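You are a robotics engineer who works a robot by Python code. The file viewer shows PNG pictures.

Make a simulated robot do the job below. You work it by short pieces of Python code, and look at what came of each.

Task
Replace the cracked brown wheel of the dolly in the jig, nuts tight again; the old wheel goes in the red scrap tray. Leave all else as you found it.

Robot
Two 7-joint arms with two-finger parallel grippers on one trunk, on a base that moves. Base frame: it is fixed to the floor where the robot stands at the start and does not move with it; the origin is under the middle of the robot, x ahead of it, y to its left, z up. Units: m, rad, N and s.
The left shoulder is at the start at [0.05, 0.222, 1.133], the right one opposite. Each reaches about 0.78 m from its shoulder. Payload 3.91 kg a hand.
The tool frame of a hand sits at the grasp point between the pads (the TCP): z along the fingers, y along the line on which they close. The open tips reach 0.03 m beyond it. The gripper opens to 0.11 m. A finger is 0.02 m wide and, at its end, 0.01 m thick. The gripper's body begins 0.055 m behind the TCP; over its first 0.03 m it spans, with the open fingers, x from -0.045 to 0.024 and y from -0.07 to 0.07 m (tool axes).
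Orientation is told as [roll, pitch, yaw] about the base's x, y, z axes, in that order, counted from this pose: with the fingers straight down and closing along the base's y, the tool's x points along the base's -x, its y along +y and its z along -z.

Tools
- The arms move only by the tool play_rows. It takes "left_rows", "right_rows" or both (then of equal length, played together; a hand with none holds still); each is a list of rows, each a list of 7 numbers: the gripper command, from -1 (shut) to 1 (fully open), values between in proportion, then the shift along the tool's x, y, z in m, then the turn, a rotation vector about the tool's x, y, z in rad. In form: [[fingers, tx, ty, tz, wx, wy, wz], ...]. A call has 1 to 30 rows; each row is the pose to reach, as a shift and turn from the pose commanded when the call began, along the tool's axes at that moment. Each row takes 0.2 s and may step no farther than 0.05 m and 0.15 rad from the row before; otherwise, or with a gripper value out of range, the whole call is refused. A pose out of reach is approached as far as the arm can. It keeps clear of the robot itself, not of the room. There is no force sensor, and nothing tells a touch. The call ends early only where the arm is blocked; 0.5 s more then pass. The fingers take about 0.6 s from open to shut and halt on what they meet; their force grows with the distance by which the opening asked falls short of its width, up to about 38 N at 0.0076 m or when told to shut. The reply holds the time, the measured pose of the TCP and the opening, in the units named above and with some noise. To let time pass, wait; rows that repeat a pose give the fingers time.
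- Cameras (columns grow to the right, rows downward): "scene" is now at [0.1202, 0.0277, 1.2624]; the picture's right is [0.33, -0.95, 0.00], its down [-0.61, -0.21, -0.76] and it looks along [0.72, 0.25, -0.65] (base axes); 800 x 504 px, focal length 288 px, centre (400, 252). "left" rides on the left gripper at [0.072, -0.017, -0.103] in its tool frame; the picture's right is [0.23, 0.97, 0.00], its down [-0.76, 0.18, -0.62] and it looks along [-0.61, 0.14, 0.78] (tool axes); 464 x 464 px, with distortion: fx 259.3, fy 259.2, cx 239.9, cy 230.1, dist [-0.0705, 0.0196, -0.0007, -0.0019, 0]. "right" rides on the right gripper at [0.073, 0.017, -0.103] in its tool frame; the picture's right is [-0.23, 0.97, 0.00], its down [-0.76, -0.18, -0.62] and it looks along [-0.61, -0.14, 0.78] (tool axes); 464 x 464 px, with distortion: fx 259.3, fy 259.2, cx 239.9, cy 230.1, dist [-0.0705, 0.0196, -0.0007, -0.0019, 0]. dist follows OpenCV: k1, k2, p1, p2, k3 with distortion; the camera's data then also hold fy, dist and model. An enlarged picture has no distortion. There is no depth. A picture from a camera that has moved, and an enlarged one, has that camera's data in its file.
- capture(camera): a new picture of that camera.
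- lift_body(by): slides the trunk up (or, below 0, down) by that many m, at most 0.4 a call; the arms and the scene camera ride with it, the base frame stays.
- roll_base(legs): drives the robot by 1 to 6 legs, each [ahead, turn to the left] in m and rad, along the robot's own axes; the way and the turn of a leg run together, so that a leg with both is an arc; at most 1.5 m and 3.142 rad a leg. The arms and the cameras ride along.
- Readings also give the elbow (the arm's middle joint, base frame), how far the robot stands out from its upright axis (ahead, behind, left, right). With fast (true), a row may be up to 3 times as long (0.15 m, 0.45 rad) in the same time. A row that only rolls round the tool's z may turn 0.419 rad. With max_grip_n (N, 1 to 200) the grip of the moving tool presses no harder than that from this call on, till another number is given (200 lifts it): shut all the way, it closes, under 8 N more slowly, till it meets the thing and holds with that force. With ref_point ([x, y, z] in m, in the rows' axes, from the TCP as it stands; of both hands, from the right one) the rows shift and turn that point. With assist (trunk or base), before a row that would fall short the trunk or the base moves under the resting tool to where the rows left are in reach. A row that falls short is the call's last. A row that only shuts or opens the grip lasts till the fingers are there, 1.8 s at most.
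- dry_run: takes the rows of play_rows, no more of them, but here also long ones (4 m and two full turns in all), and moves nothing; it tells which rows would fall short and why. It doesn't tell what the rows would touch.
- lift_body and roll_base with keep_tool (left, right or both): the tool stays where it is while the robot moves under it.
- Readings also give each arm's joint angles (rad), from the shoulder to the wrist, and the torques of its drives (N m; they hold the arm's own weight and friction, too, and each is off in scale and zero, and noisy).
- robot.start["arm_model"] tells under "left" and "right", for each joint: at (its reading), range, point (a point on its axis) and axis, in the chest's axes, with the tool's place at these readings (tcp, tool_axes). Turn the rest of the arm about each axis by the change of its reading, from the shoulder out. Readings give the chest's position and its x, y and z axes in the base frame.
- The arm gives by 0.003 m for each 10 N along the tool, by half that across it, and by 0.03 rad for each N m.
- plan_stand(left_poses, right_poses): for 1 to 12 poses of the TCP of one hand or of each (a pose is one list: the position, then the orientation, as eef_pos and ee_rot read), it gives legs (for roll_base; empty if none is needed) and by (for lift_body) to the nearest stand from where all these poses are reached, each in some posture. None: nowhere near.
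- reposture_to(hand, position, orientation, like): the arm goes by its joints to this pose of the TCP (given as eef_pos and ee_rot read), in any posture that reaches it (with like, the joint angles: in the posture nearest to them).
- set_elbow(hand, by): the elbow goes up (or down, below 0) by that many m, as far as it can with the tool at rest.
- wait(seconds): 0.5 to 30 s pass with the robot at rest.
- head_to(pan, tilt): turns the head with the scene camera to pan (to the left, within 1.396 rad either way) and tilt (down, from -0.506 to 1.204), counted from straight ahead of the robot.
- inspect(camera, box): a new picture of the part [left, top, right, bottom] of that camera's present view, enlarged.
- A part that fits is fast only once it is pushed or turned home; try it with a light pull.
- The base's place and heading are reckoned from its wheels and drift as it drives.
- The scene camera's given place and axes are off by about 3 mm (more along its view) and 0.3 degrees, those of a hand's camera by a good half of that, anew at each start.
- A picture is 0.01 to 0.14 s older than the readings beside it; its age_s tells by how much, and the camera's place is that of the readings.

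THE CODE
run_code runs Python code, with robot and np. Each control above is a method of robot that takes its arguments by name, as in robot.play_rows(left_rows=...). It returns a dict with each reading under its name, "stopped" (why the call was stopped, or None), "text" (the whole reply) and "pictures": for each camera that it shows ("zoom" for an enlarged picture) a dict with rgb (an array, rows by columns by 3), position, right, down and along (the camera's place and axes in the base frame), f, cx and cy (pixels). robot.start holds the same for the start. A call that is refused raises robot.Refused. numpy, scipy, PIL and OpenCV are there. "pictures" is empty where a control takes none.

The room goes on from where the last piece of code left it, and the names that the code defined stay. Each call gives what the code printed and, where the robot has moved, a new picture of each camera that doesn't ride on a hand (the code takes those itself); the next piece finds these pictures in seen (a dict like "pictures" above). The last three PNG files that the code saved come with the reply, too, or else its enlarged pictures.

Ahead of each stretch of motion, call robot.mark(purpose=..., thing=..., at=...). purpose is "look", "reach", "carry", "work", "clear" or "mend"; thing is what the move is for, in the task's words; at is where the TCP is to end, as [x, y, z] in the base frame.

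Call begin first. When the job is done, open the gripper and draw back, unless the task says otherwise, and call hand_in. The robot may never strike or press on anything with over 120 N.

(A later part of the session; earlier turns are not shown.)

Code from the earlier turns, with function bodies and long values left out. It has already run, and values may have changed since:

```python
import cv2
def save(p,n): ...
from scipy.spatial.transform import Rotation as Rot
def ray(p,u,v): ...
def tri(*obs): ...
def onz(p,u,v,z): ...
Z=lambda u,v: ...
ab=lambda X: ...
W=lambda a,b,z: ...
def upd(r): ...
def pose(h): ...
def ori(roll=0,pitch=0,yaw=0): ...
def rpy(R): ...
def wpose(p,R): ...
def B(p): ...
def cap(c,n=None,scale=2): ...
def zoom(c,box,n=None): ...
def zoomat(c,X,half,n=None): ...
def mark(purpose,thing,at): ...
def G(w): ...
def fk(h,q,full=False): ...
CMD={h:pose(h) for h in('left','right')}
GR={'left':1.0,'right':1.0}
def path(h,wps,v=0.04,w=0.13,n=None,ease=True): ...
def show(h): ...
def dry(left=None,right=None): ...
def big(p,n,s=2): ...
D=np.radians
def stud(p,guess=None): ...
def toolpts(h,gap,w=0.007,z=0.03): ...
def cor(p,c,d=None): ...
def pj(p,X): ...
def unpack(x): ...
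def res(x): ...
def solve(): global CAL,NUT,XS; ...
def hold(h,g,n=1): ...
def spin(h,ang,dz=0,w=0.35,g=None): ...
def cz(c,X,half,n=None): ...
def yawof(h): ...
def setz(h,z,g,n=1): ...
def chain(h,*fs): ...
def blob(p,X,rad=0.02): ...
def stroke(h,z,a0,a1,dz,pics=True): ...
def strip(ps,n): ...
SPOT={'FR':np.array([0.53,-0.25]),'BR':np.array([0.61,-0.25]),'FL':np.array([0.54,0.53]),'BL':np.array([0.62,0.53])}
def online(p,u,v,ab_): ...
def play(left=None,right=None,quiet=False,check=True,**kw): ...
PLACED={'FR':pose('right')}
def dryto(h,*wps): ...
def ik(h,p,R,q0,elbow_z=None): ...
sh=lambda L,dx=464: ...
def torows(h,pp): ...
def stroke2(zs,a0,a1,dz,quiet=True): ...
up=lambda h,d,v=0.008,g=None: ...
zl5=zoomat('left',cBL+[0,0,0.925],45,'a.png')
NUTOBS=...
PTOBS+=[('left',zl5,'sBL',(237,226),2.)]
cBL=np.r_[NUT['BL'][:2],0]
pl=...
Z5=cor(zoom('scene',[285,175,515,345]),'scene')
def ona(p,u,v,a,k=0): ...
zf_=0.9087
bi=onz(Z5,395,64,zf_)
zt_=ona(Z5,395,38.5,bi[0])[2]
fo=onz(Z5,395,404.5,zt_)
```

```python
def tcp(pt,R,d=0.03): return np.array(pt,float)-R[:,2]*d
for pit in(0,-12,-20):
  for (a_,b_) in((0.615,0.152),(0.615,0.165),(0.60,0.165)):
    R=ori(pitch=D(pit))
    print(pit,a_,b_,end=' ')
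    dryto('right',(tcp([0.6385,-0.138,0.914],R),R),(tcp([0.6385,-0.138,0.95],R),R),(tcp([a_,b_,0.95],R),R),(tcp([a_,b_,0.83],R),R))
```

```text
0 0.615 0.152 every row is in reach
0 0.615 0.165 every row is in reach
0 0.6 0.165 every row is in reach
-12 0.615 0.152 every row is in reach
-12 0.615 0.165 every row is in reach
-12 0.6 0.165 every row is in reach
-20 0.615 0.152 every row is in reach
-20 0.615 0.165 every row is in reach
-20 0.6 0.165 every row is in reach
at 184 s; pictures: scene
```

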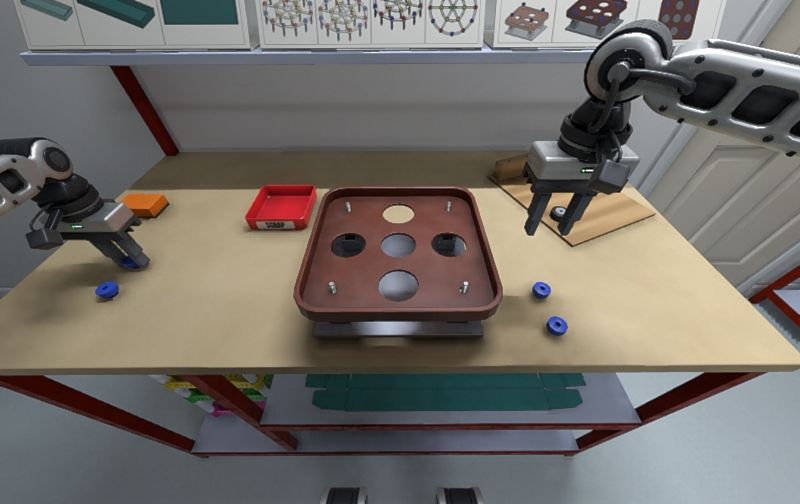

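```python
for pit in(0,-12,-20):
    R=ori(pitch=D(pit))
    for ez in(1.05,1.13):
        print(pit,ez,ik('right',tcp([0.612,0.16,0.83],R),R,[1.5,-0.2,-1.6,0.9,-1.5,1.5,-1.5],ez))
PLACED['BL']=pose('left')
mark('clear','back-left blue nut',[*SPOT['BL'],0.9])
play(left=setz('left',0.8545,G(0.045)),quiet=True)
RD=ori(pitch=D(-15),yaw=0.004)
gl=tcp([0.6378,0.148,0.9150],RD);gr=tcp([0.6392,-0.138,0.9150],RD)
mark('reach','deck of the dolly',gl)
pl=path('left',[([*SPOT['BL'],0.90],None,None),([0.65,0.36,0.985],None,None),(gl+[0,0,0.04],RD,G(0.03))],v=0.045)
pr=path('right',[(gr+[0,0,0.04],RD,G(0.03))],n=len(pl))
play(left=pl,right=pr)
za=cor(zoom('left',[140,110,340,310]),'left');zb=cor(zoom('right',[140,110,340,310]),'right')
def overlay(p,segs,col=(0,255,0)):
    im=np.ascontiguousarray(p['rgb'].copy())
    for S_ in segs:
        U=pj(p,np.array(S_,float))
        if len(U)==1: cv2.drawMarker(im,tuple(np.round(U[0]).astype(int).tolist()),col,cv2.MARKER_CROSS,9,1)
        else: cv2.polylines(im,[np.round(U*16).astype(np.int32)],False,col,1,cv2.LINE_AA,4)
    q=dict(p);q['rgb']=im;return q
seg=lambda b:[[0.60,b,0.929],[0.68,b+0.0003,0.929]]
strip([overlay(za,[seg(0.145),seg(0.151)]),overlay(zb,[seg(-0.135),seg(-0.141)])],'a.png')
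```

```text
0 1.05 (array([ 1.2451, -0.3808, -1.3441,  0.8027, -2.0288,  1.6015, -2.0002]), np.float64(4.37839683850118e-07))
0 1.13 (array([ 1.5638, -0.4014, -1.9497,  0.8064, -1.3084,  1.2977, -1.9688]), np.float64(0.00027367103739812915))
-12 1.05 (array([ 1.2672, -0.2962, -1.4913,  1.0707, -2.1104,  1.5321, -1.784 ]), np.float64(1.1158761066207483e-07))
-12 1.13 (array([ 1.5896, -0.3401, -1.9332,  1.0708, -1.5898,  1.2251, -1.6946]), np.float64(1.0132030581192966e-07))
-20 1.05 (array([ 1.2753, -0.2706, -1.5662,  1.1957, -2.2139,  1.5119, -1.6572]), np.float64(7.786274818412097e-08))
-20 1.13 (array([ 1.59  , -0.3265, -1.9401,  1.1958, -1.7802,  1.2242, -1.5244]), np.float64(9.0358990693606e-08))
left t=187.5 p=[0.6286 0.1486 0.984 ] rpy=[ 0.002 -0.268  0.009] err(mm)=[-1.5  0.7  0. ] rerr=[ 0.002 -0.006  0.006] gap=0.0305
   q=[1.393, 0.705, -1.234, 1.923, 1.265, -1.721, 1.147] tau=[11.89, -0.06, 6.49, 0.16, -0.09, 0.09, 0.0]
right t=187.5 p=[ 0.6324 -0.1363  0.9836] rpy=[-0.002 -0.259  0.005] err(mm)=[ 0.9  1.8 -0.4] rerr=[-0.002  0.003  0.   ] gap=0.0305
   q=[1.63, 0.691, -1.524, 1.894, -1.74, 1.545, -1.946] tau=[12.21, 0.72, 6.29, -0.63, -0.27, -0.24, -0.01]
at 187 s; pictures: scene, a.png
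```

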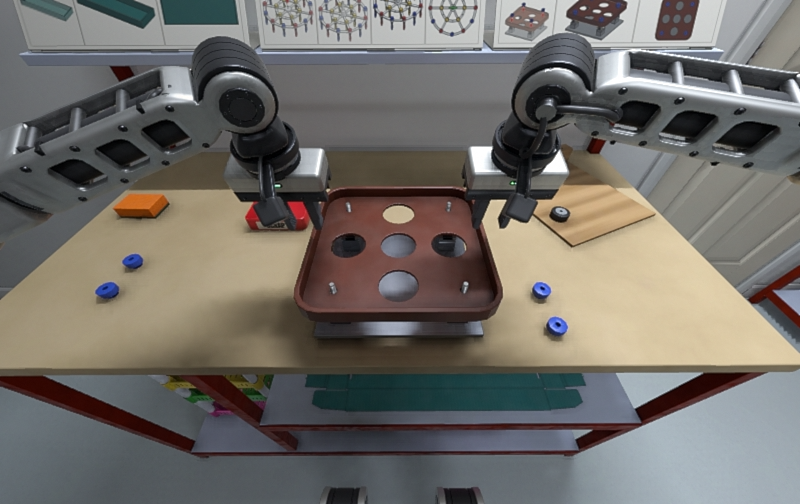

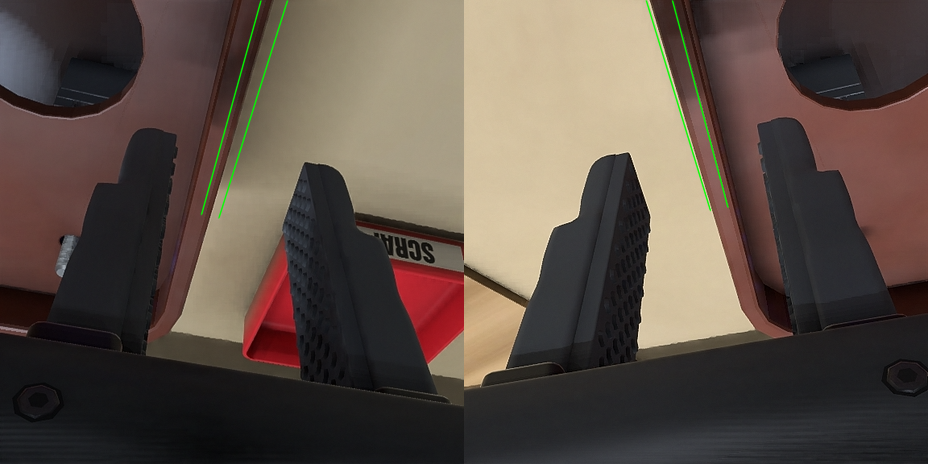

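```python
za=cz('left',[0.635,0.145,0.929],30);zb=cz('right',[0.635,-0.138,0.929],30)
def grid(p,bs,z=0.929): return overlay(p,[[[0.632,b,z],[0.636,b,z]] for b in bs])
strip([grid(za,np.arange(0.135,0.1551,0.005)),grid(zb,np.arange(-0.145,-0.129,0.005))],'a.png')
for p in(za,zb): print([ (u,round(onz(p,u,232,0.929)[1],4)) for u in range(140,330,20)])
```

```text
[(140, np.float64(0.1373)), (160, np.float64(0.1389)), (180, np.float64(0.1405)), (200, np.float64(0.1421)), (220, np.float64(0.1437)), (240, np.float64(0.1453)), (260, np.float64(0.1469)), (280, np.float64(0.1485)), (300, np.float64(0.1501)), (320, np.float64(0.1517))]
[(140, np.float64(-0.1479)), (160, np.float64(-0.1463)), (180, np.float64(-0.1447)), (200, np.float64(-0.143)), (220, np.float64(-0.1414)), (240, np.float64(-0.1398)), (260, np.float64(-0.1382)), (280, np.float64(-0.1365)), (300, np.float64(-0.1349)), (320, np.float64(-0.1333))]
at 187 s; pictures: a.png
```

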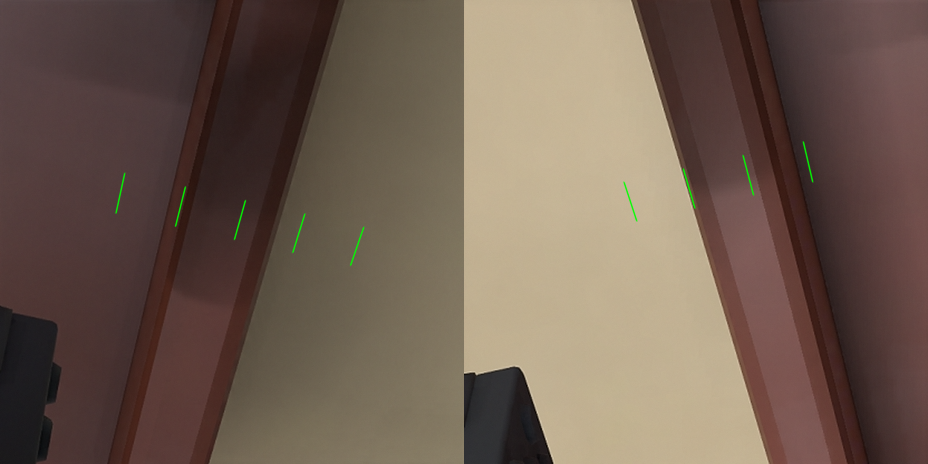

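```python
gl=tcp([0.6385,0.1442,0.9155],RD);gr=tcp([0.6390,-0.1372,0.9155],RD)
mark('reach','deck of the dolly',gl)
play(left=path('left',[(gl,None,G(0.022))],v=0.014),right=path('right',[(gr,None,G(0.022))],v=0.014))
play(left=hold('left',-1),right=hold('right',-1))
za=cor(zoom('left',[170,130,310,270]),'left');zb=cor(zoom('right',[170,130,310,270]),'right');strip([za,zb],'a.png')
```

```text
left t=188.9 p=[0.6305 0.1431 0.944 ] rpy=[-0.    -0.258  0.008] err(mm)=[-0.3 -1.1 -0.5] rerr=[-0.     0.004  0.004] gap=0.0221
   q=[1.316, 0.698, -1.274, 1.918, 1.187, -1.655, 1.152] tau=[11.54, 1.02, 6.21, 0.49, -0.21, 0.18, -0.08]
right t=188.9 p=[ 0.6313 -0.1363  0.9451] rpy=[-0.003 -0.258  0.005] err(mm)=[0.  0.9 0.6] rerr=[-0.003  0.004  0.   ] gap=0.0224
   q=[1.56, 0.691, -1.567, 1.899, -1.822, 1.482, -1.927] tau=[13.21, 0.61, 6.32, -0.5, -0.18, -0.2, 0.01]
left t=189.5 p=[0.6303 0.1452 0.9434] rpy=[ 0.003 -0.259  0.006] err(mm)=[-0.5  1.  -1.1] rerr=[0.003 0.003 0.003] gap=0.0075
   q=[1.316, 0.7, -1.276, 1.918, 1.187, -1.656, 1.15] tau=[11.98, -0.52, 6.21, 1.08, 0.05, 0.57, -0.01]
right t=189.5 p=[ 0.6325 -0.1364  0.9453] rpy=[-0.005 -0.258  0.005] err(mm)=[1.3 0.8 0.8] rerr=[-0.005  0.004 -0.   ] gap=0.0076
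   q=[1.56, 0.693, -1.567, 1.897, -1.822, 1.484, -1.929] tau=[12.72, -0.38, 6.69, -0.04, 0.03, -0.68, 0.01]
at 190 s; pictures: scene, a.png
```

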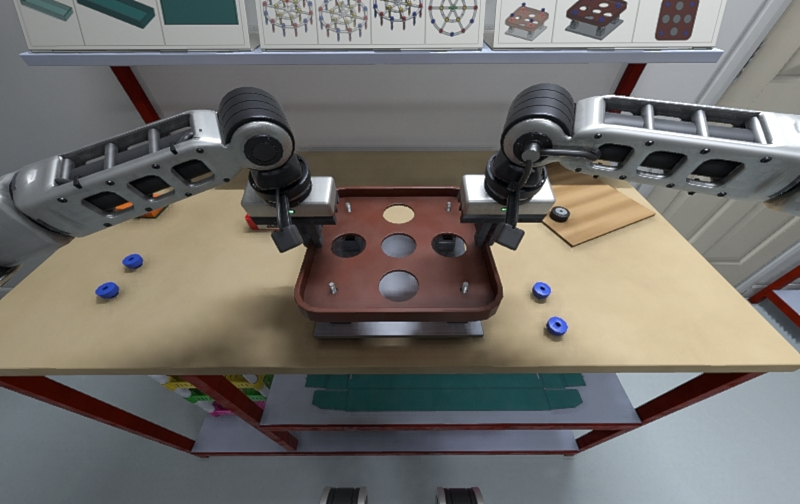

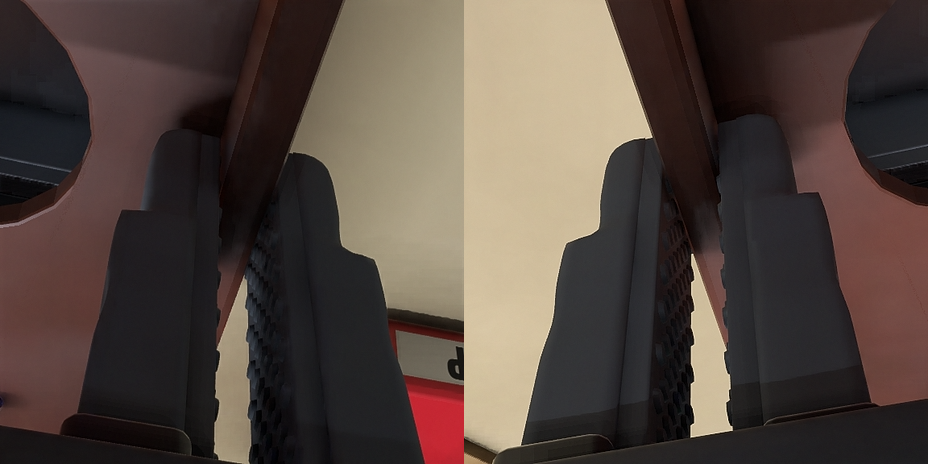

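```python
DECK0={h:pose(h) for h in CMD};DECKC={h:(CMD[h][0].copy(),CMD[h][1].copy()) for h in CMD}
CMD['left']=(CMD['left'][0],CMD['left'][1])
mark('carry','deck of the dolly',gl+[0,0,0.035])
def both(d,v=0.008,g=None,dl=(0,0,0),dr=(0,0,0)):
    pl=path('left',[(CMD['left'][0]+d+np.array(dl),None,g)],v=v);pr=path('right',[(CMD['right'][0]+d+np.array(dr),None,g)],v=v,n=len(pl))
    if len(pr)!=len(pl): pl=path('left',[(CMD['left'][0]+d+np.array(dl),None,g)],v=v,n=len(pr))
    return dict(left=pl,right=pr)
play(**both(np.array([0,0,0.012]),0.004,dl=(0,0.0005,0)))
Z6=cor(zoom('scene',[285,175,515,345],'b.png'),'scene')
```

```text
left t=190.9 p=[0.6308 0.1449 0.9557] rpy=[ 0.006 -0.261  0.005] err(mm)=[ 0.1  0.2 -0.8] rerr=[0.006 0.001 0.003] gap=0.0075
   q=[1.337, 0.696, -1.26, 1.916, 1.21, -1.681, 1.145] tau=[13.59, 0.38, 7.37, 0.32, -0.26, 0.39, 0.07]
right t=190.9 p=[ 0.6317 -0.1364  0.9561] rpy=[ 0.002 -0.256  0.002] err(mm)=[ 0.4  0.8 -0.4] rerr=[ 0.002  0.006 -0.001] gap=0.0076
   q=[1.578, 0.695, -1.552, 1.901, -1.799, 1.499, -1.93] tau=[13.81, -0.51, 6.88, -0.51, -0.21, -0.22, -0.05]
at 191 s; pictures: scene, b.png
```

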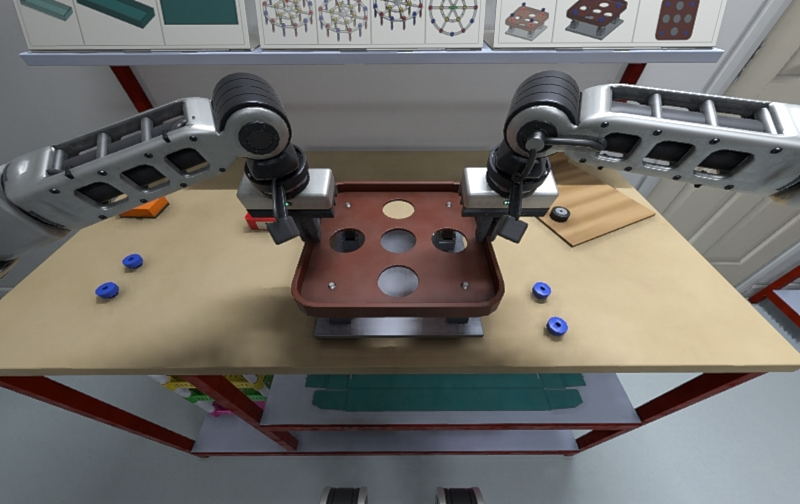

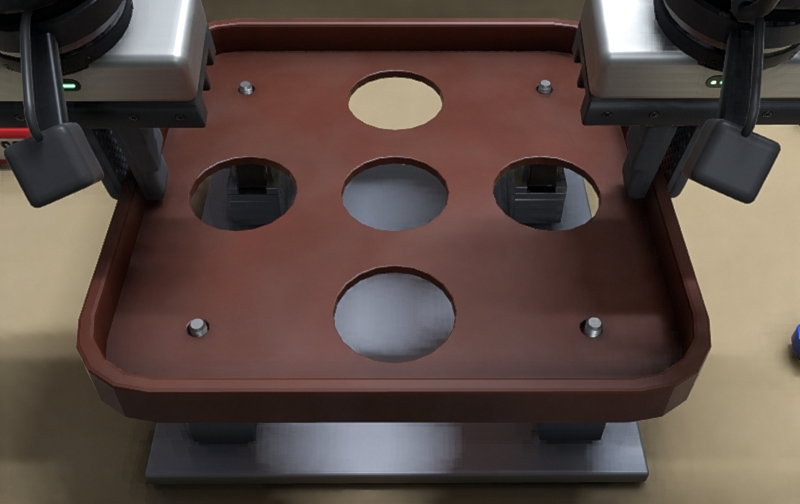

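```python
print(onz(Z5,50,163,0.82),onz(Z5,120,163,0.82))
DS=np.array([-0.014,0.299,0])
mark('carry','deck of the dolly',gl+DS+[0,0,-0.084])
def both2(ds,v):
    return {h:path(h,[(CMD[h][0]+np.array(d),None,None) for d in ds],v=v) for h in('left','right')}
A=both(np.array([0,0,0.016]),0.007);play(**A,quiet=True)
play(**both2([[0,0,0.012],[0,0.03,0.018],DS+[0,-0.02,0.018],DS+[0,0,0.0]],0.028))
Z7=cor(zoom('scene',[240,170,500,360]),'scene');big(Z7,'b.png')
```

```text
[0.7752 0.2686 0.82  ] [0.7752 0.2154 0.82  ]
left t=195.7 p=[0.6161 0.4437 0.9756] rpy=[ 0.003 -0.265  0.002] err(mm)=[-0.7  0.1  3.1] rerr=[ 0.003 -0.003 -0.001] gap=0.0075
   q=[1.23, 1.398, -1.103, 1.721, 1.45, -1.456, 0.309] tau=[8.53, 2.34, 7.23, 1.11, 0.53, 0.59, 0.12]
right t=195.7 p=[0.6177 0.1628 0.9718] rpy=[-0.004 -0.252  0.002] err(mm)=[ 0.4  1.1 -0.7] rerr=[-0.004  0.01  -0.003] gap=0.0076
   q=[1.637, -0.298, -1.576, 1.091, -1.752, 1.534, -1.749] tau=[13.62, 0.0, 6.47, -0.15, -0.29, -0.91, -0.01]
at 196 s; pictures: scene, b.png
```

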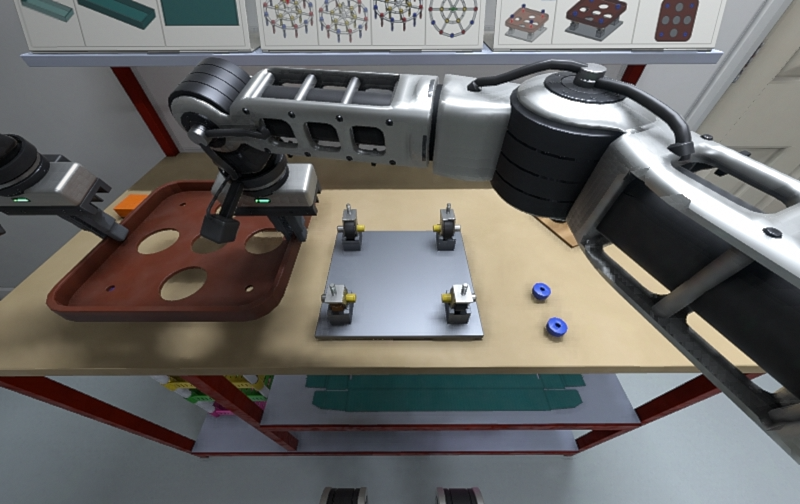

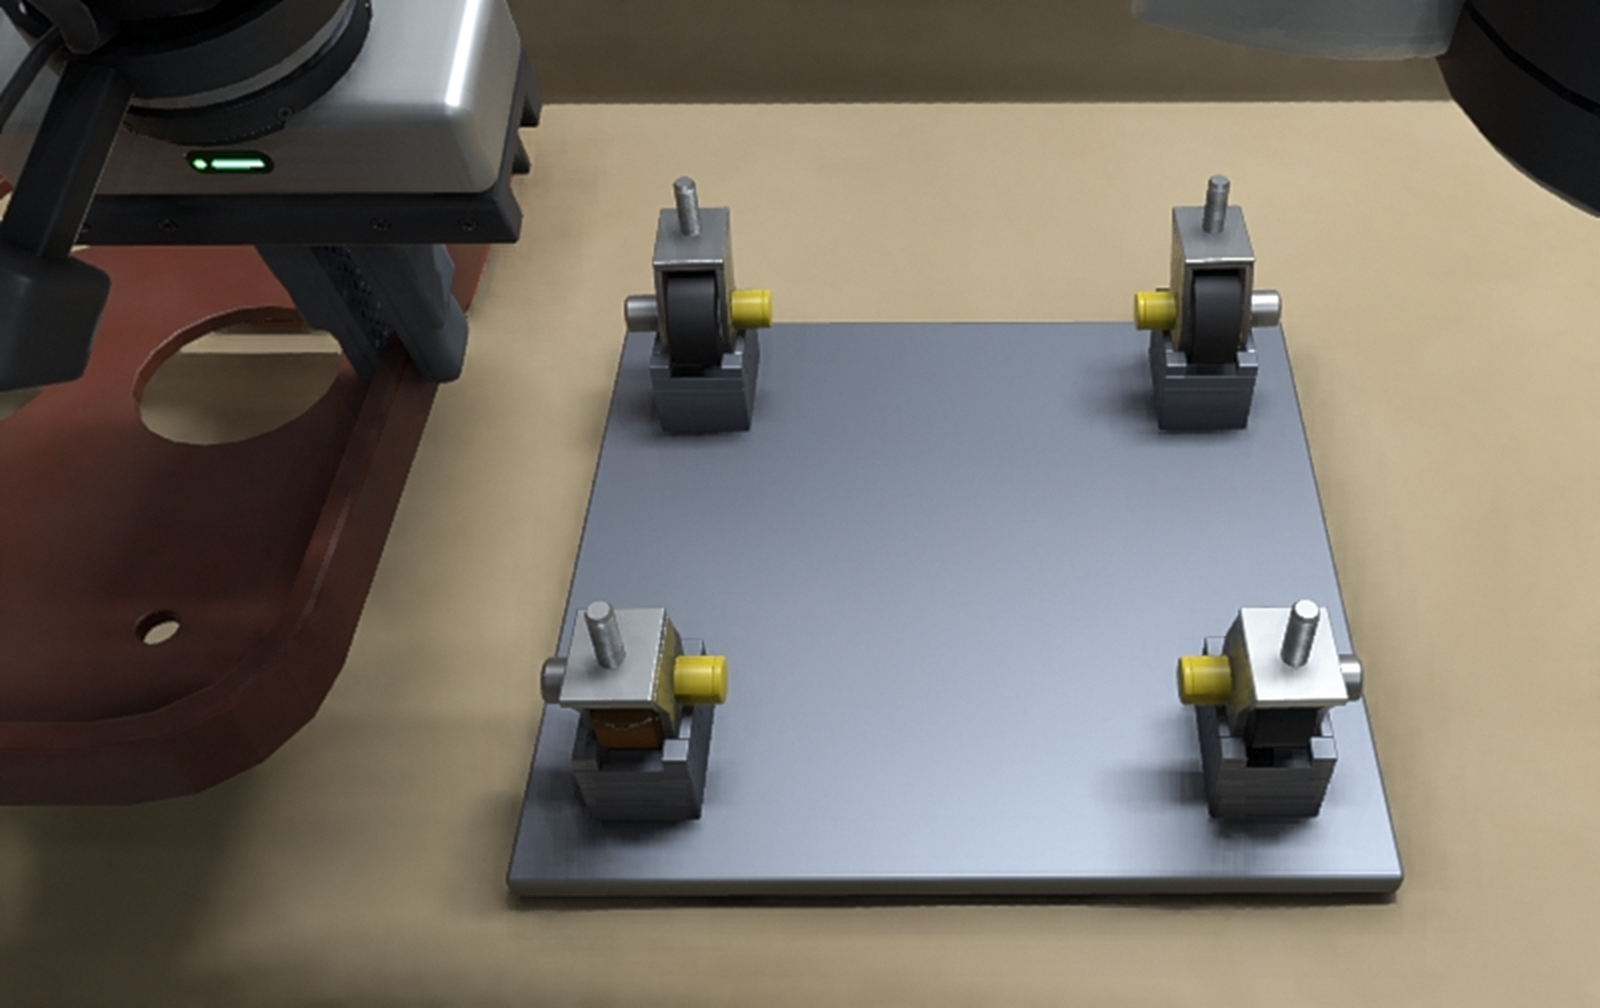

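```python
play(**both2([[-0.008,0,-0.02],[-0.008,0,-0.102]],0.022))
play(**both(np.array([0,0,-0.0115]),0.003))
Z8=cor(zoom('scene',[60,170,400,380],'b.png'),'scene')
```

```text
left t=197.3 p=[0.6071 0.4435 0.8714] rpy=[-0.001 -0.264  0.003] err(mm)=[-1.7 -0.2  0.9] rerr=[-0.001 -0.002 -0.001] gap=0.0075
   q=[1.019, 1.401, -1.206, 1.723, 1.367, -1.155, 0.34] tau=[8.48, 4.93, 7.17, 0.96, 0.17, 0.43, 0.13]
right t=197.3 p=[0.6089 0.1604 0.8689] rpy=[-0.006 -0.249 -0.001] err(mm)=[-0.3 -1.3 -1.6] rerr=[-0.006  0.013 -0.007] gap=0.0076
   q=[1.463, -0.302, -1.733, 1.101, -1.859, 1.379, -1.682] tau=[13.98, -1.84, 6.22, 0.35, -0.31, -0.64, -0.05]
left t=198.5 p=[0.6085 0.4438 0.8645] rpy=[ 0.006 -0.266  0.006] err(mm)=[-0.2  0.1  5.5] rerr=[ 0.006 -0.004  0.004] gap=0.0075
   q=[1.007, 1.395, -1.211, 1.712, 1.354, -1.138, 0.346] tau=[4.08, 2.78, 3.66, 0.61, 0.65, 0.0, 0.01]
right t=198.5 p=[0.6101 0.1631 0.8618] rpy=[-0.002 -0.257  0.004] err(mm)=[0.8 1.3 2.8] rerr=[-0.002  0.005 -0.001] gap=0.0076
   q=[1.449, -0.311, -1.745, 1.077, -1.868, 1.36, -1.695] tau=[9.7, -1.79, 3.52, -0.44, 0.08, -0.43, 0.01]
at 199 s; pictures: scene, b.png
```

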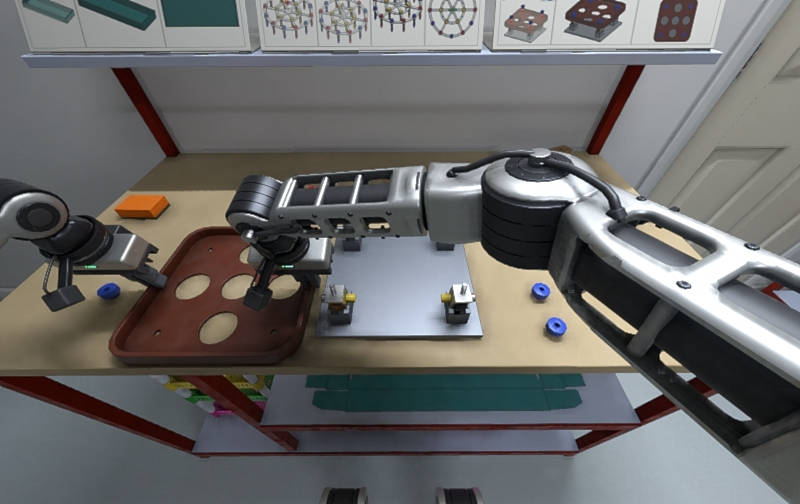

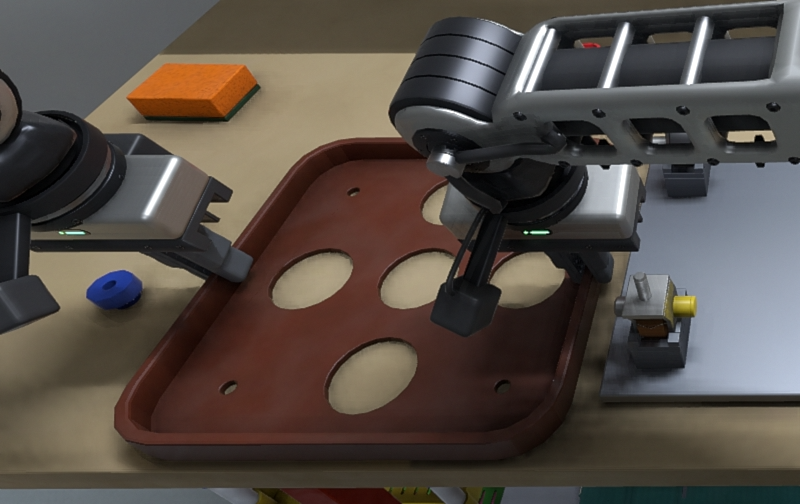

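```python
DECK1={h:pose(h) for h in CMD}
zq=cz('scene',[0.544,0.099,0.87],22);big(zq,'a.png')
o2=lambda p,u,v,z:onz(p,u/2,v/2,z)
print('fork top',[o2(Z7,*uv,0.904) for uv in[(577,608),(665,608),(657,702),(560,702)]])
print('stud',o2(Z7,600,612,0.9235),o2(Z7,612,660,0.904))
for uv in[(677,680),(727,680),(700,657),(700,703),(542,680)]: print(uv,ona(Z7,uv[0]/2,uv[1]/2,0.544))
print('BL');
for uv in[(733,308),(772,308),(750,289),(750,328),(626,313),(658,313),(640,295),(640,332)]: print(uv,ona(Z7,uv[0]/2,uv[1]/2,0.734))
print('cradle',[o2(Z7,*uv,0.828) for uv in[(588,818),(700,818),(663,431),(750,431)]])
```

```text
fork top [array([0.5591, 0.1119, 0.904 ]), array([0.5591, 0.0866, 0.904 ]), array([0.5271, 0.0844, 0.904 ]), array([0.5271, 0.1108, 0.904 ])]
stud [0.5428 0.0992 0.9235] [0.541  0.0989 0.904 ]
(677, 680) [0.544  0.0831 0.8901]
(727, 680) [0.544  0.0688 0.8901]
(700, 657) [0.544  0.0751 0.9013]
(700, 703) [0.544  0.078  0.8785]
(542, 680) [0.544  0.1218 0.8901]
BL
(733, 308) [0.734  0.0901 0.8643]
(772, 308) [0.734  0.0751 0.8643]
(750, 289) [0.734  0.0825 0.8738]
(750, 328) [0.734  0.0846 0.8539]
(626, 313) [0.734  0.1317 0.8617]
(658, 313) [0.734  0.1193 0.8617]
(640, 295) [0.734  0.1248 0.8709]
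(640, 332) [0.734  0.1278 0.8518]
cradle [array([0.5354, 0.1182, 0.828 ]), array([0.5355, 0.0833, 0.828 ]), array([0.7033, 0.118 , 0.828 ]), array([0.7033, 0.0842, 0.828 ])]
at 199 s; pictures: a.png
```

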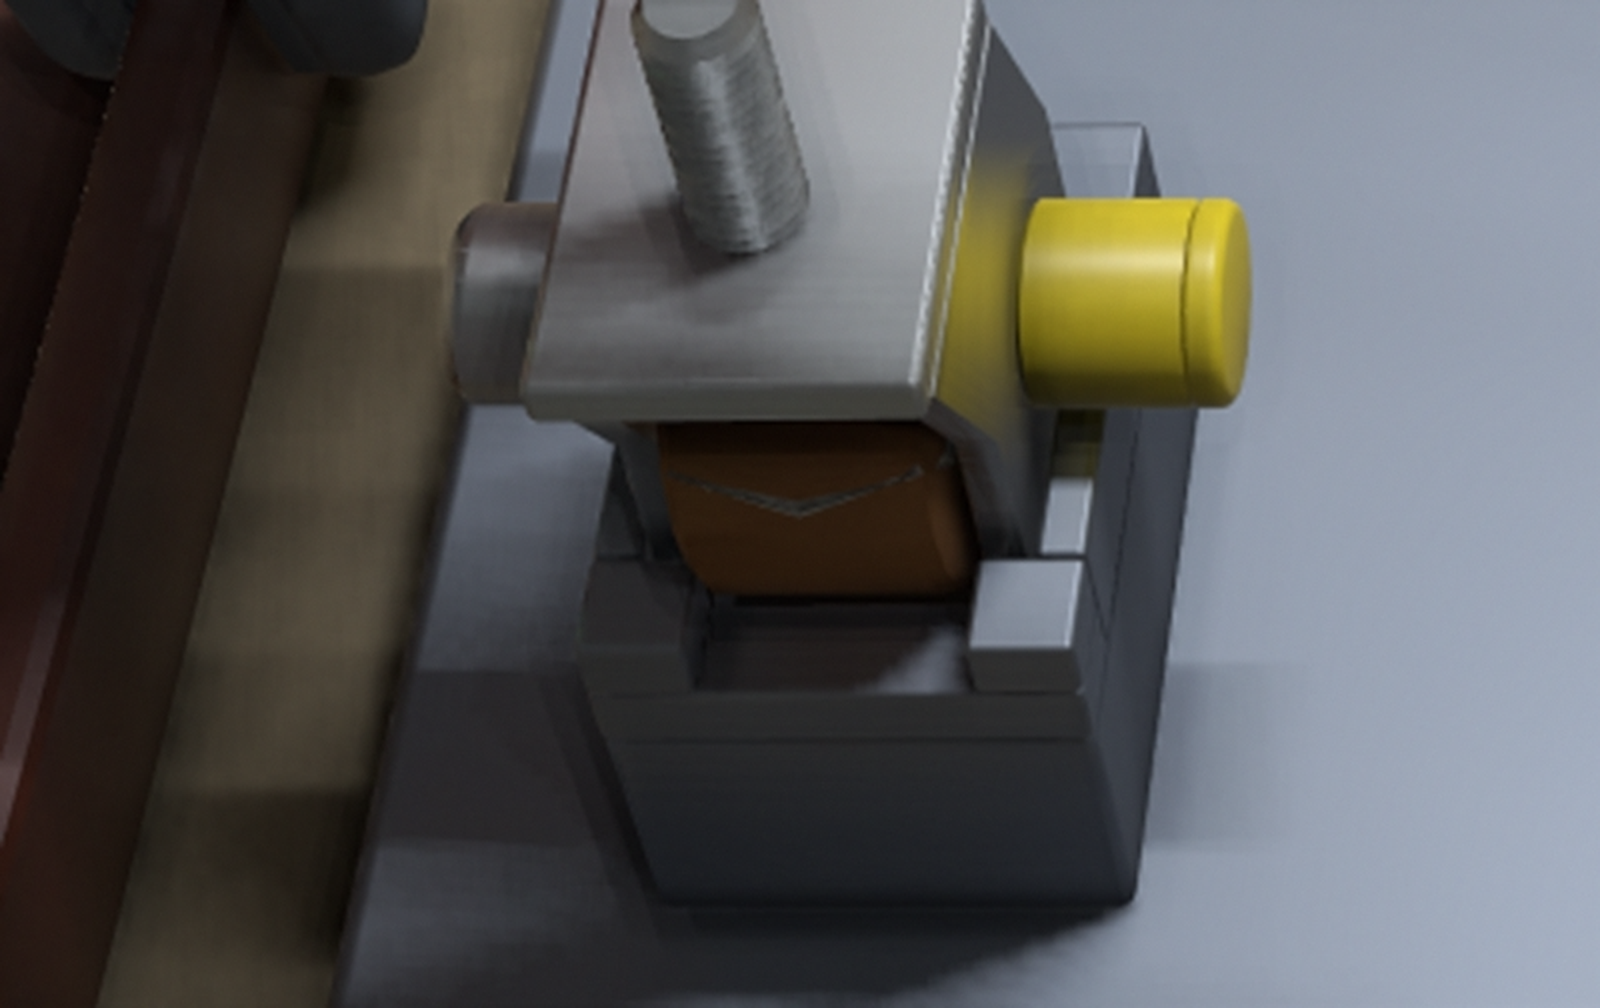

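```python
JY=0.004
Rz=lambda a:Rot.from_euler('z',a).as_matrix()
Rx=lambda a:Rot.from_euler('x',a).as_matrix()
Ry=lambda a:Rot.from_euler('y',a).as_matrix()
RL=Rz(JY)@Rx(D(-20))@ori(yaw=D(-90));RR=Rz(JY)@Rx(D(45))@ori(yaw=D(-90))
print(RL,RR)
at=lambda pt,R,tl:np.array(pt,float)-R@np.array(tl,float)   # TCP such that tool point tl is at pt
pinG=at([0.555,0.1140,0.8705],RL,[-0.01,0,0.03]);capG=at([0.555,0.0845,0.874],RR,[0.01,0,0.03])
preL=pinG-RL[:,2]*0.025+[0,0.006,0];preR=capG-RR[:,2]*0.025
mark('clear','deck of the dolly',CMD['left'][0]+[0,0,0.05])
play(left=setz('left',0.8635,G(0.024)),right=setz('right',0.862,G(0.024)),quiet=True)
mark('reach','axle pin and yellow cap of the cracked wheel',preL)
pr=path('right',[(CMD['right'][0]+[0,0,0.045],None,None),([0.61,0.15,0.975],None,None),([0.58,0.03,0.975],Rx(D(25))@ori(yaw=D(-55)),None),(preR,RR,G(0.032))],w=0.145,v=0.04)
pl=path('left',[(CMD['left'][0]+[0,0,0.045],None,None),([0.60,0.42,0.95],ori(pitch=D(-10),yaw=D(-20)),None),([0.56,0.22,0.955],RL,None),(preL,RL,G(0.032))],w=0.145,v=0.04,n=len(pr))
print(len(pl),len(pr))
play(left=pl,right=pr)
A1=cz('left',[0.555,0.112,0.878],55);B1=cz('right',[0.555,0.087,0.878],55);strip([A1,B1],'a.png')
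Lf=cor(cap('left'),'left');Rf=cor(cap('right'),'right');strip([Lf,Rf],'b.png')
```

```text
[[-0.0038  1.      0.0014]
 [ 0.9397  0.004  -0.342 ]
 [-0.342  -0.     -0.9397]] [[-0.0028  1.     -0.0028]
 [ 0.7071  0.004   0.7071]
 [ 0.7071  0.     -0.7071]]
17 17
left t=203.4 p=[0.5547 0.1501 0.9197] rpy=[ 0.001 -0.349 -1.571] err(mm)=[-0.2  1.9  0.9] rerr=[ 0.    -0.001 -0.004] gap=0.0319
   q=[1.199, 0.958, -1.239, 2.061, 1.567, -1.386, -0.52] tau=[10.45, 1.55, 5.78, 0.36, 0.18, 0.21, -0.07]
right t=203.4 p=[0.5548 0.0368 0.905 ] rpy=[-0.004  0.786 -1.57 ] err(mm)=[-0.4 -1.8 -0.8] rerr=[ 0.001  0.003 -0.   ] gap=0.0327
   q=[1.058, 0.553, -1.276, 1.911, -1.707, 0.974, -0.379] tau=[11.95, 0.29, 5.8, 1.96, 0.14, -0.67, 0.0]
at 203 s; pictures: scene, a.png, b.png
```

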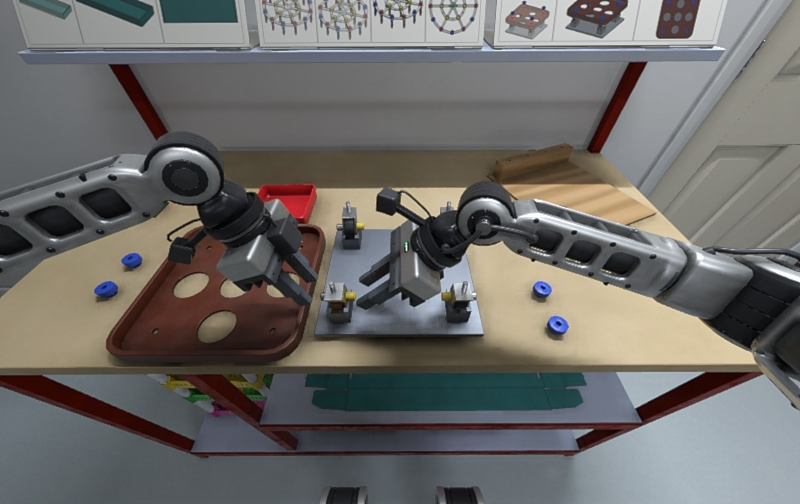

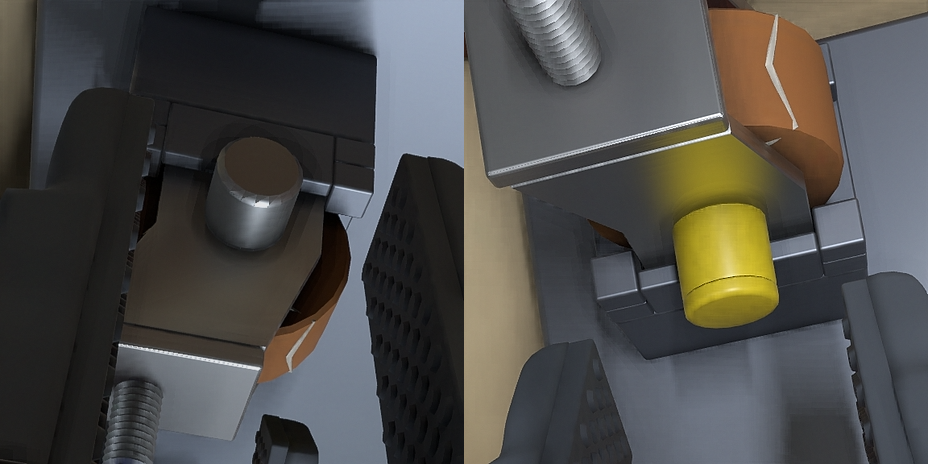

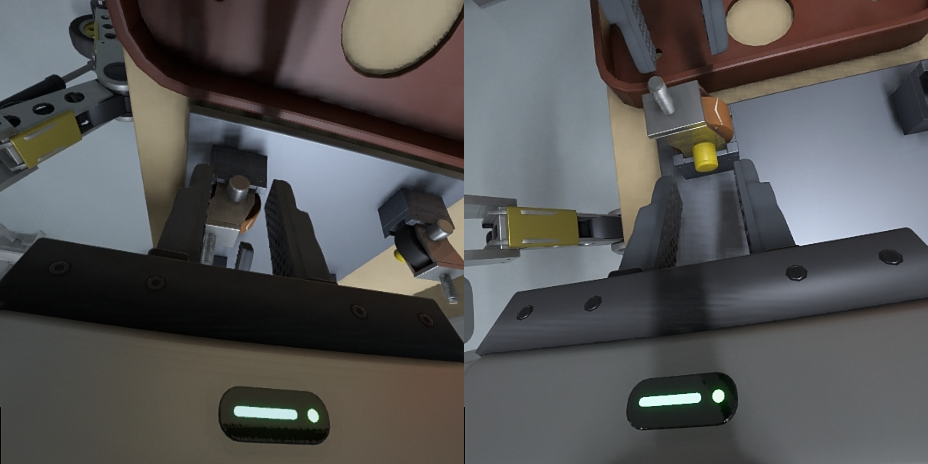

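```python
big(A1,'a.png');big(B1,'b.png')
C1=cz('scene',[0.552,0.099,0.882],26,'c.png')
```

```text
at 203 s; pictures: a.png, b.png, c.png
```

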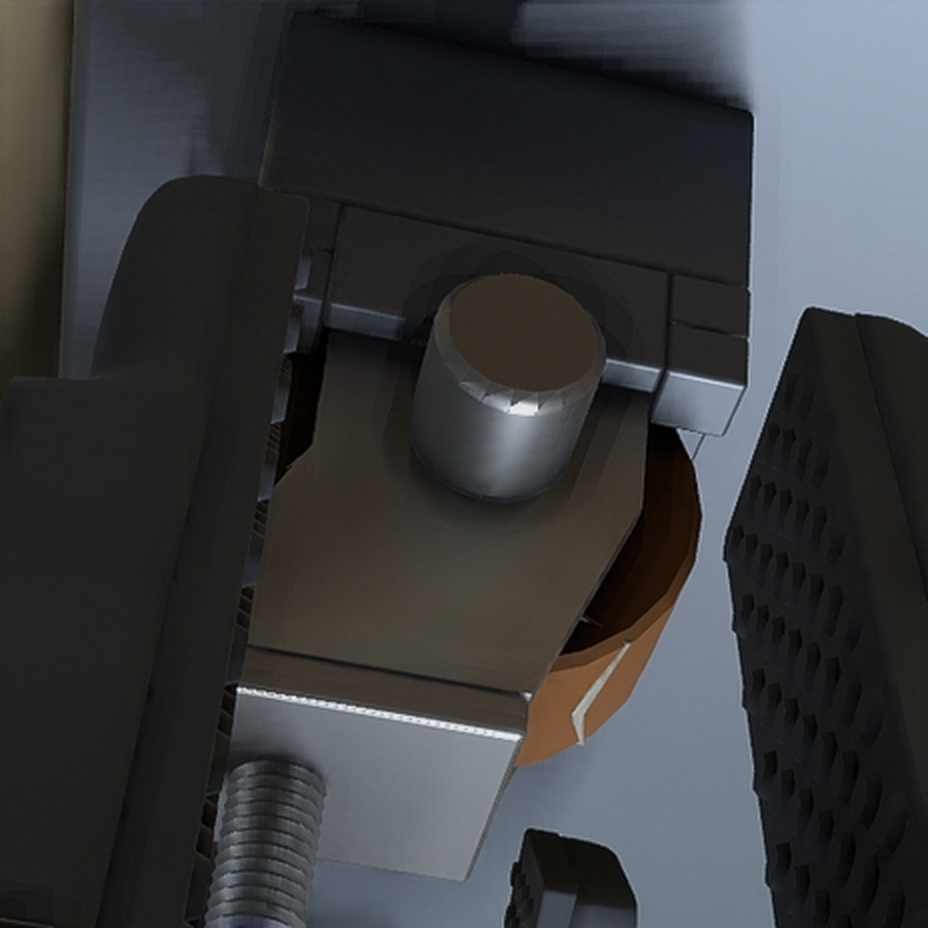

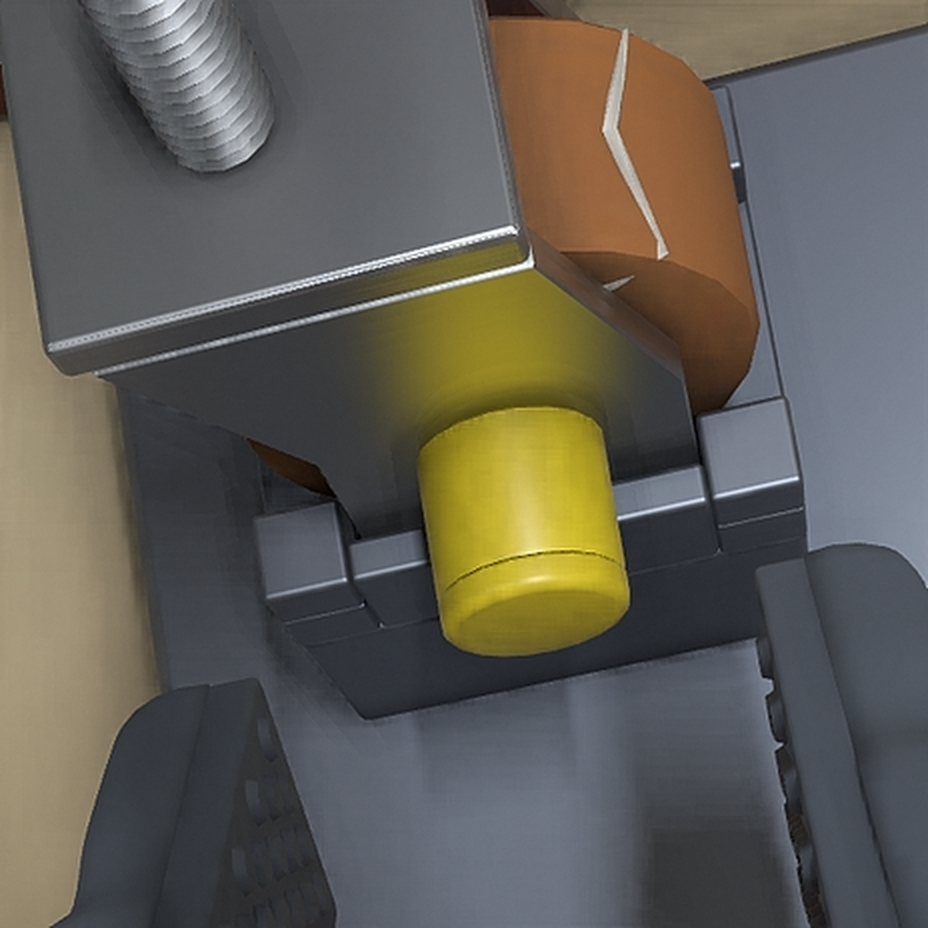

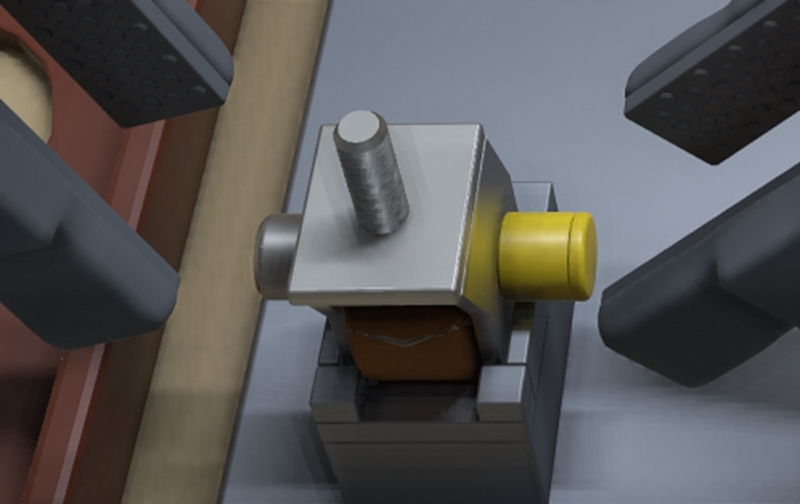

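```python
h2=lambda p,u,v:(p,u/2-0.25,v/2-0.25)
print('plate BL',tri(h2(A1,519,737),(C1,321,125)))
print('plate BR',tri(h2(A1,468,878),(C1,481,123),h2(B1,516,231)), tri(h2(A1,468,878),h2(B1,516,231)))
print('plate FR',tri((C1,458,291),h2(B1,50,350)))
print('cap end',tri((C1,586,256),h2(B1,537,619)))
print('post FR front outer',tri((C1,524,402),h2(B1,268,595)),'back inner',tri((C1,481,366),h2(B1,336,502)))
print('post BR back outer',tri((C1,552,183),h2(B1,800,480)))
for b in(0.124,0.125,0.126,0.127): print('head end',ona(*h2(A1,524,333),b,1))
for a in(0.553,0.555,0.557): print('scene head',ona(C1,266,257,a),'cap',ona(C1,586,256,a),ona(C1,512,256,a))
```

```text
plate BL (array([0.5605, 0.1122, 0.9027]), array([0.0005, 0.0005]))
plate BR (array([0.5616, 0.0875, 0.9022]), array([0.0004, 0.0007, 0.0005])) (array([0.5619, 0.0875, 0.9026]), array([0.0002, 0.0002]))
plate FR (array([0.5302, 0.0873, 0.9011]), array([0.0007, 0.0007]))
cap end (array([0.5563, 0.0736, 0.8725]), array([0.0001, 0.0001]))
post FR front outer (array([0.5338, 0.0826, 0.8647]), array([0.0006, 0.0006])) back inner (array([0.5406, 0.0899, 0.8642]), array([0., 0.]))
post BR back outer (array([0.5778, 0.0832, 0.8637]), array([0.0002, 0.0002]))
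head end [0.5565 0.124  0.873 ]
head end [0.5564 0.125  0.8739]
head end [0.5562 0.126  0.8749]
head end [0.5561 0.127  0.8758]
scene head [0.553  0.1247 0.8769] cap [0.553  0.0728 0.8772] [0.553  0.0848 0.8772]
scene head [0.555  0.1257 0.8741] cap [0.555  0.0733 0.8744] [0.555  0.0854 0.8744]
scene head [0.557  0.1266 0.8712] cap [0.557  0.0739 0.8715] [0.557  0.0861 0.8715]
at 203 s; pictures: none, as the robot has not moved
```

```python
pinG=at([0.5563,0.1143,0.8695],RL,[-0.01,0,0.03]);capG=at([0.5562,0.0850,0.8727],RR,[0.01,0,0.03])
mark('reach','axle pin and yellow cap of the cracked wheel',pinG)
play(left=path('left',[(pinG,None,G(0.026))],v=0.007),right=path('right',[(capG,None,G(0.026))],v=0.007))
A2=cz('left',[0.555,0.112,0.876],55);B2=cz('right',[0.555,0.085,0.876],55);strip([A2,B2],'a.png')
C2=cz('scene',[0.552,0.099,0.882],26,'c.png')
```

```text
left t=205.1 p=[0.5545 0.1335 0.8942] rpy=[-0.002 -0.35  -1.563] err(mm)=[-1.7 -0.4 -0.1] rerr=[-0.001  0.002  0.003] gap=0.0262
   q=[1.155, 0.908, -1.274, 2.04, 1.492, -1.342, -0.49] tau=[10.33, 1.81, 6.04, 0.99, 0.21, 0.25, -0.06]
right t=205.1 p=[0.5579 0.0566 0.885 ] rpy=[-0.006  0.789 -1.566] err(mm)=[ 1.5 -0.1 -1.8] rerr=[0.004 0.004 0.005] gap=0.0267
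   q=[1.033, 0.492, -1.306, 1.855, -1.756, 0.944, -0.377] tau=[11.91, 0.46, 6.37, 2.06, 0.16, -0.74, 0.06]
at 205 s; pictures: scene, a.png, c.png
```

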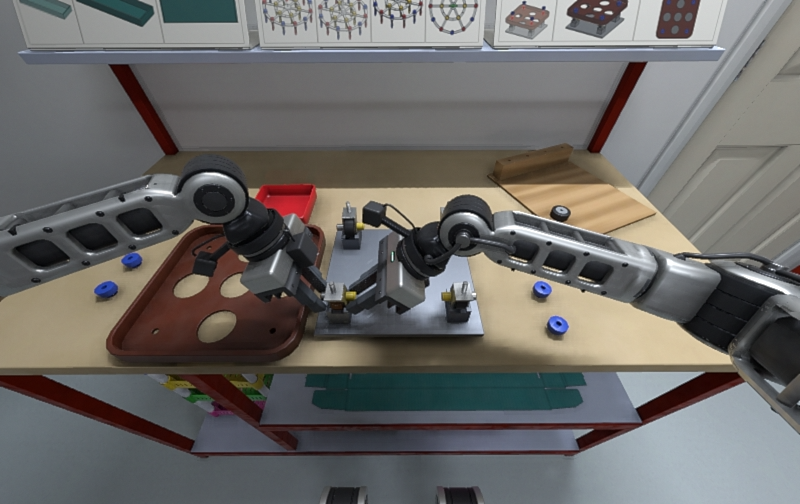

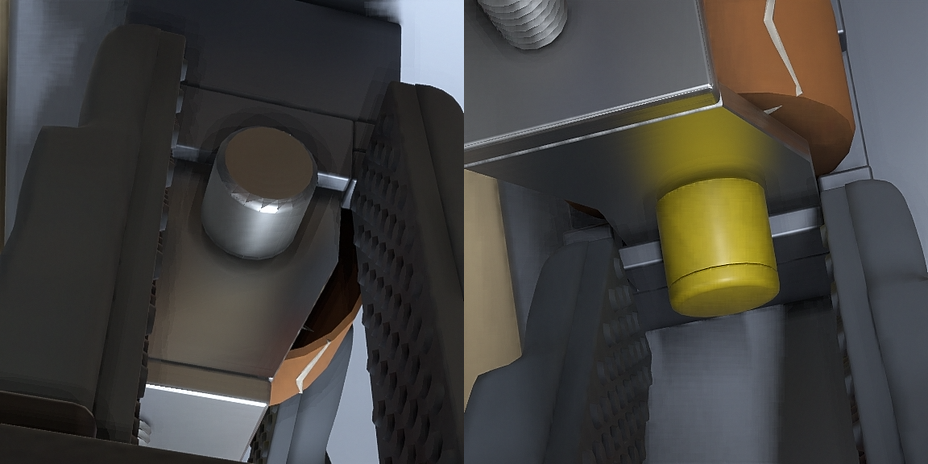

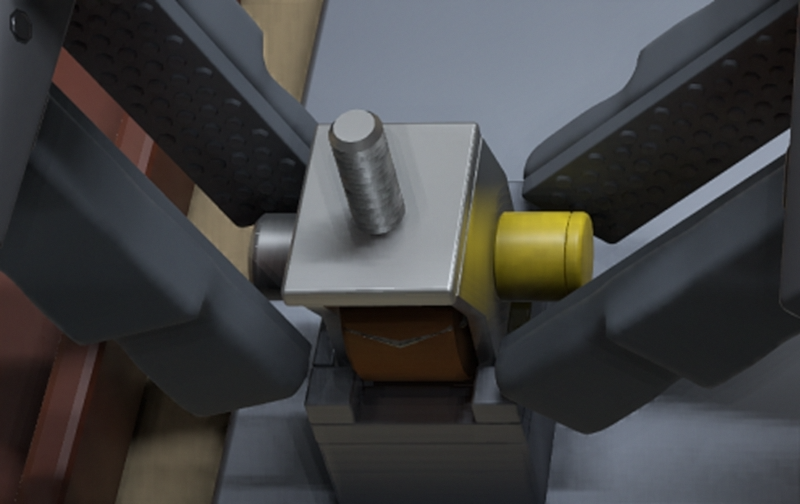

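```python
print(ona(A2,267,161,0.125,1),ona(B2,724-464,297,0.0735,1))
def nudge(h,tgt,g=None,k=1.0):
    return [(CMD[h][0]+k*(tgt-pose(h)[0]),CMD[h][1].copy(),GR[h] if g is None else g)]
play(left=nudge('left',pinG,G(0.019),0.8),right=nudge('right',capG,G(0.019),0.8))
play(left=hold('left',-1),right=hold('right',-1))
A3=cz('left',[0.555,0.112,0.876],55);B3=cz('right',[0.555,0.085,0.876],55);strip([A3,B3],'a.png')
C3=cz('scene',[0.552,0.099,0.882],26,'c.png')
```

```text
[0.5559 0.125  0.8727] [0.5559 0.0735 0.8762]
left t=205.8 p=[0.558  0.1353 0.8963] rpy=[-0.002 -0.35  -1.563] err(mm)=[0.4 1.  2. ] rerr=[-0.001  0.002  0.003] gap=0.0193
   q=[1.157, 0.904, -1.272, 2.032, 1.496, -1.344, -0.496] tau=[10.48, 1.4, 5.97, 1.08, 0.17, 0.31, -0.03]
right t=205.8 p=[0.5548 0.0568 0.8886] rpy=[-0.006  0.789 -1.566] err(mm)=[-0.3  0.1  0.3] rerr=[0.004 0.004 0.005] gap=0.0187
   q=[1.035, 0.494, -1.304, 1.862, -1.758, 0.948, -0.37] tau=[11.77, 0.03, 6.15, 1.8, 0.17, -0.79, 0.02]
left t=206.4 p=[0.5569 0.1342 0.8942] rpy=[-0.004 -0.351 -1.563] err(mm)=[-0.7 -0.1 -0.1] rerr=[-0.002  0.004  0.002] gap=0.0124
   q=[1.157, 0.904, -1.272, 2.033, 1.497, -1.346, -0.496] tau=[10.72, 1.51, 6.55, -0.16, -0.31, 0.55, -0.04]
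right t=206.4 p=[0.5552 0.0566 0.8886] rpy=[-0.004  0.788 -1.568] err(mm)=[ 0.1 -0.2  0.3] rerr=[0.003 0.003 0.002] gap=0.0133
   q=[1.037, 0.494, -1.304, 1.862, -1.759, 0.948, -0.368] tau=[11.56, -0.55, 5.5, 2.8, 0.34, -0.74, 0.07]
at 207 s; pictures: scene, a.png, c.png
```

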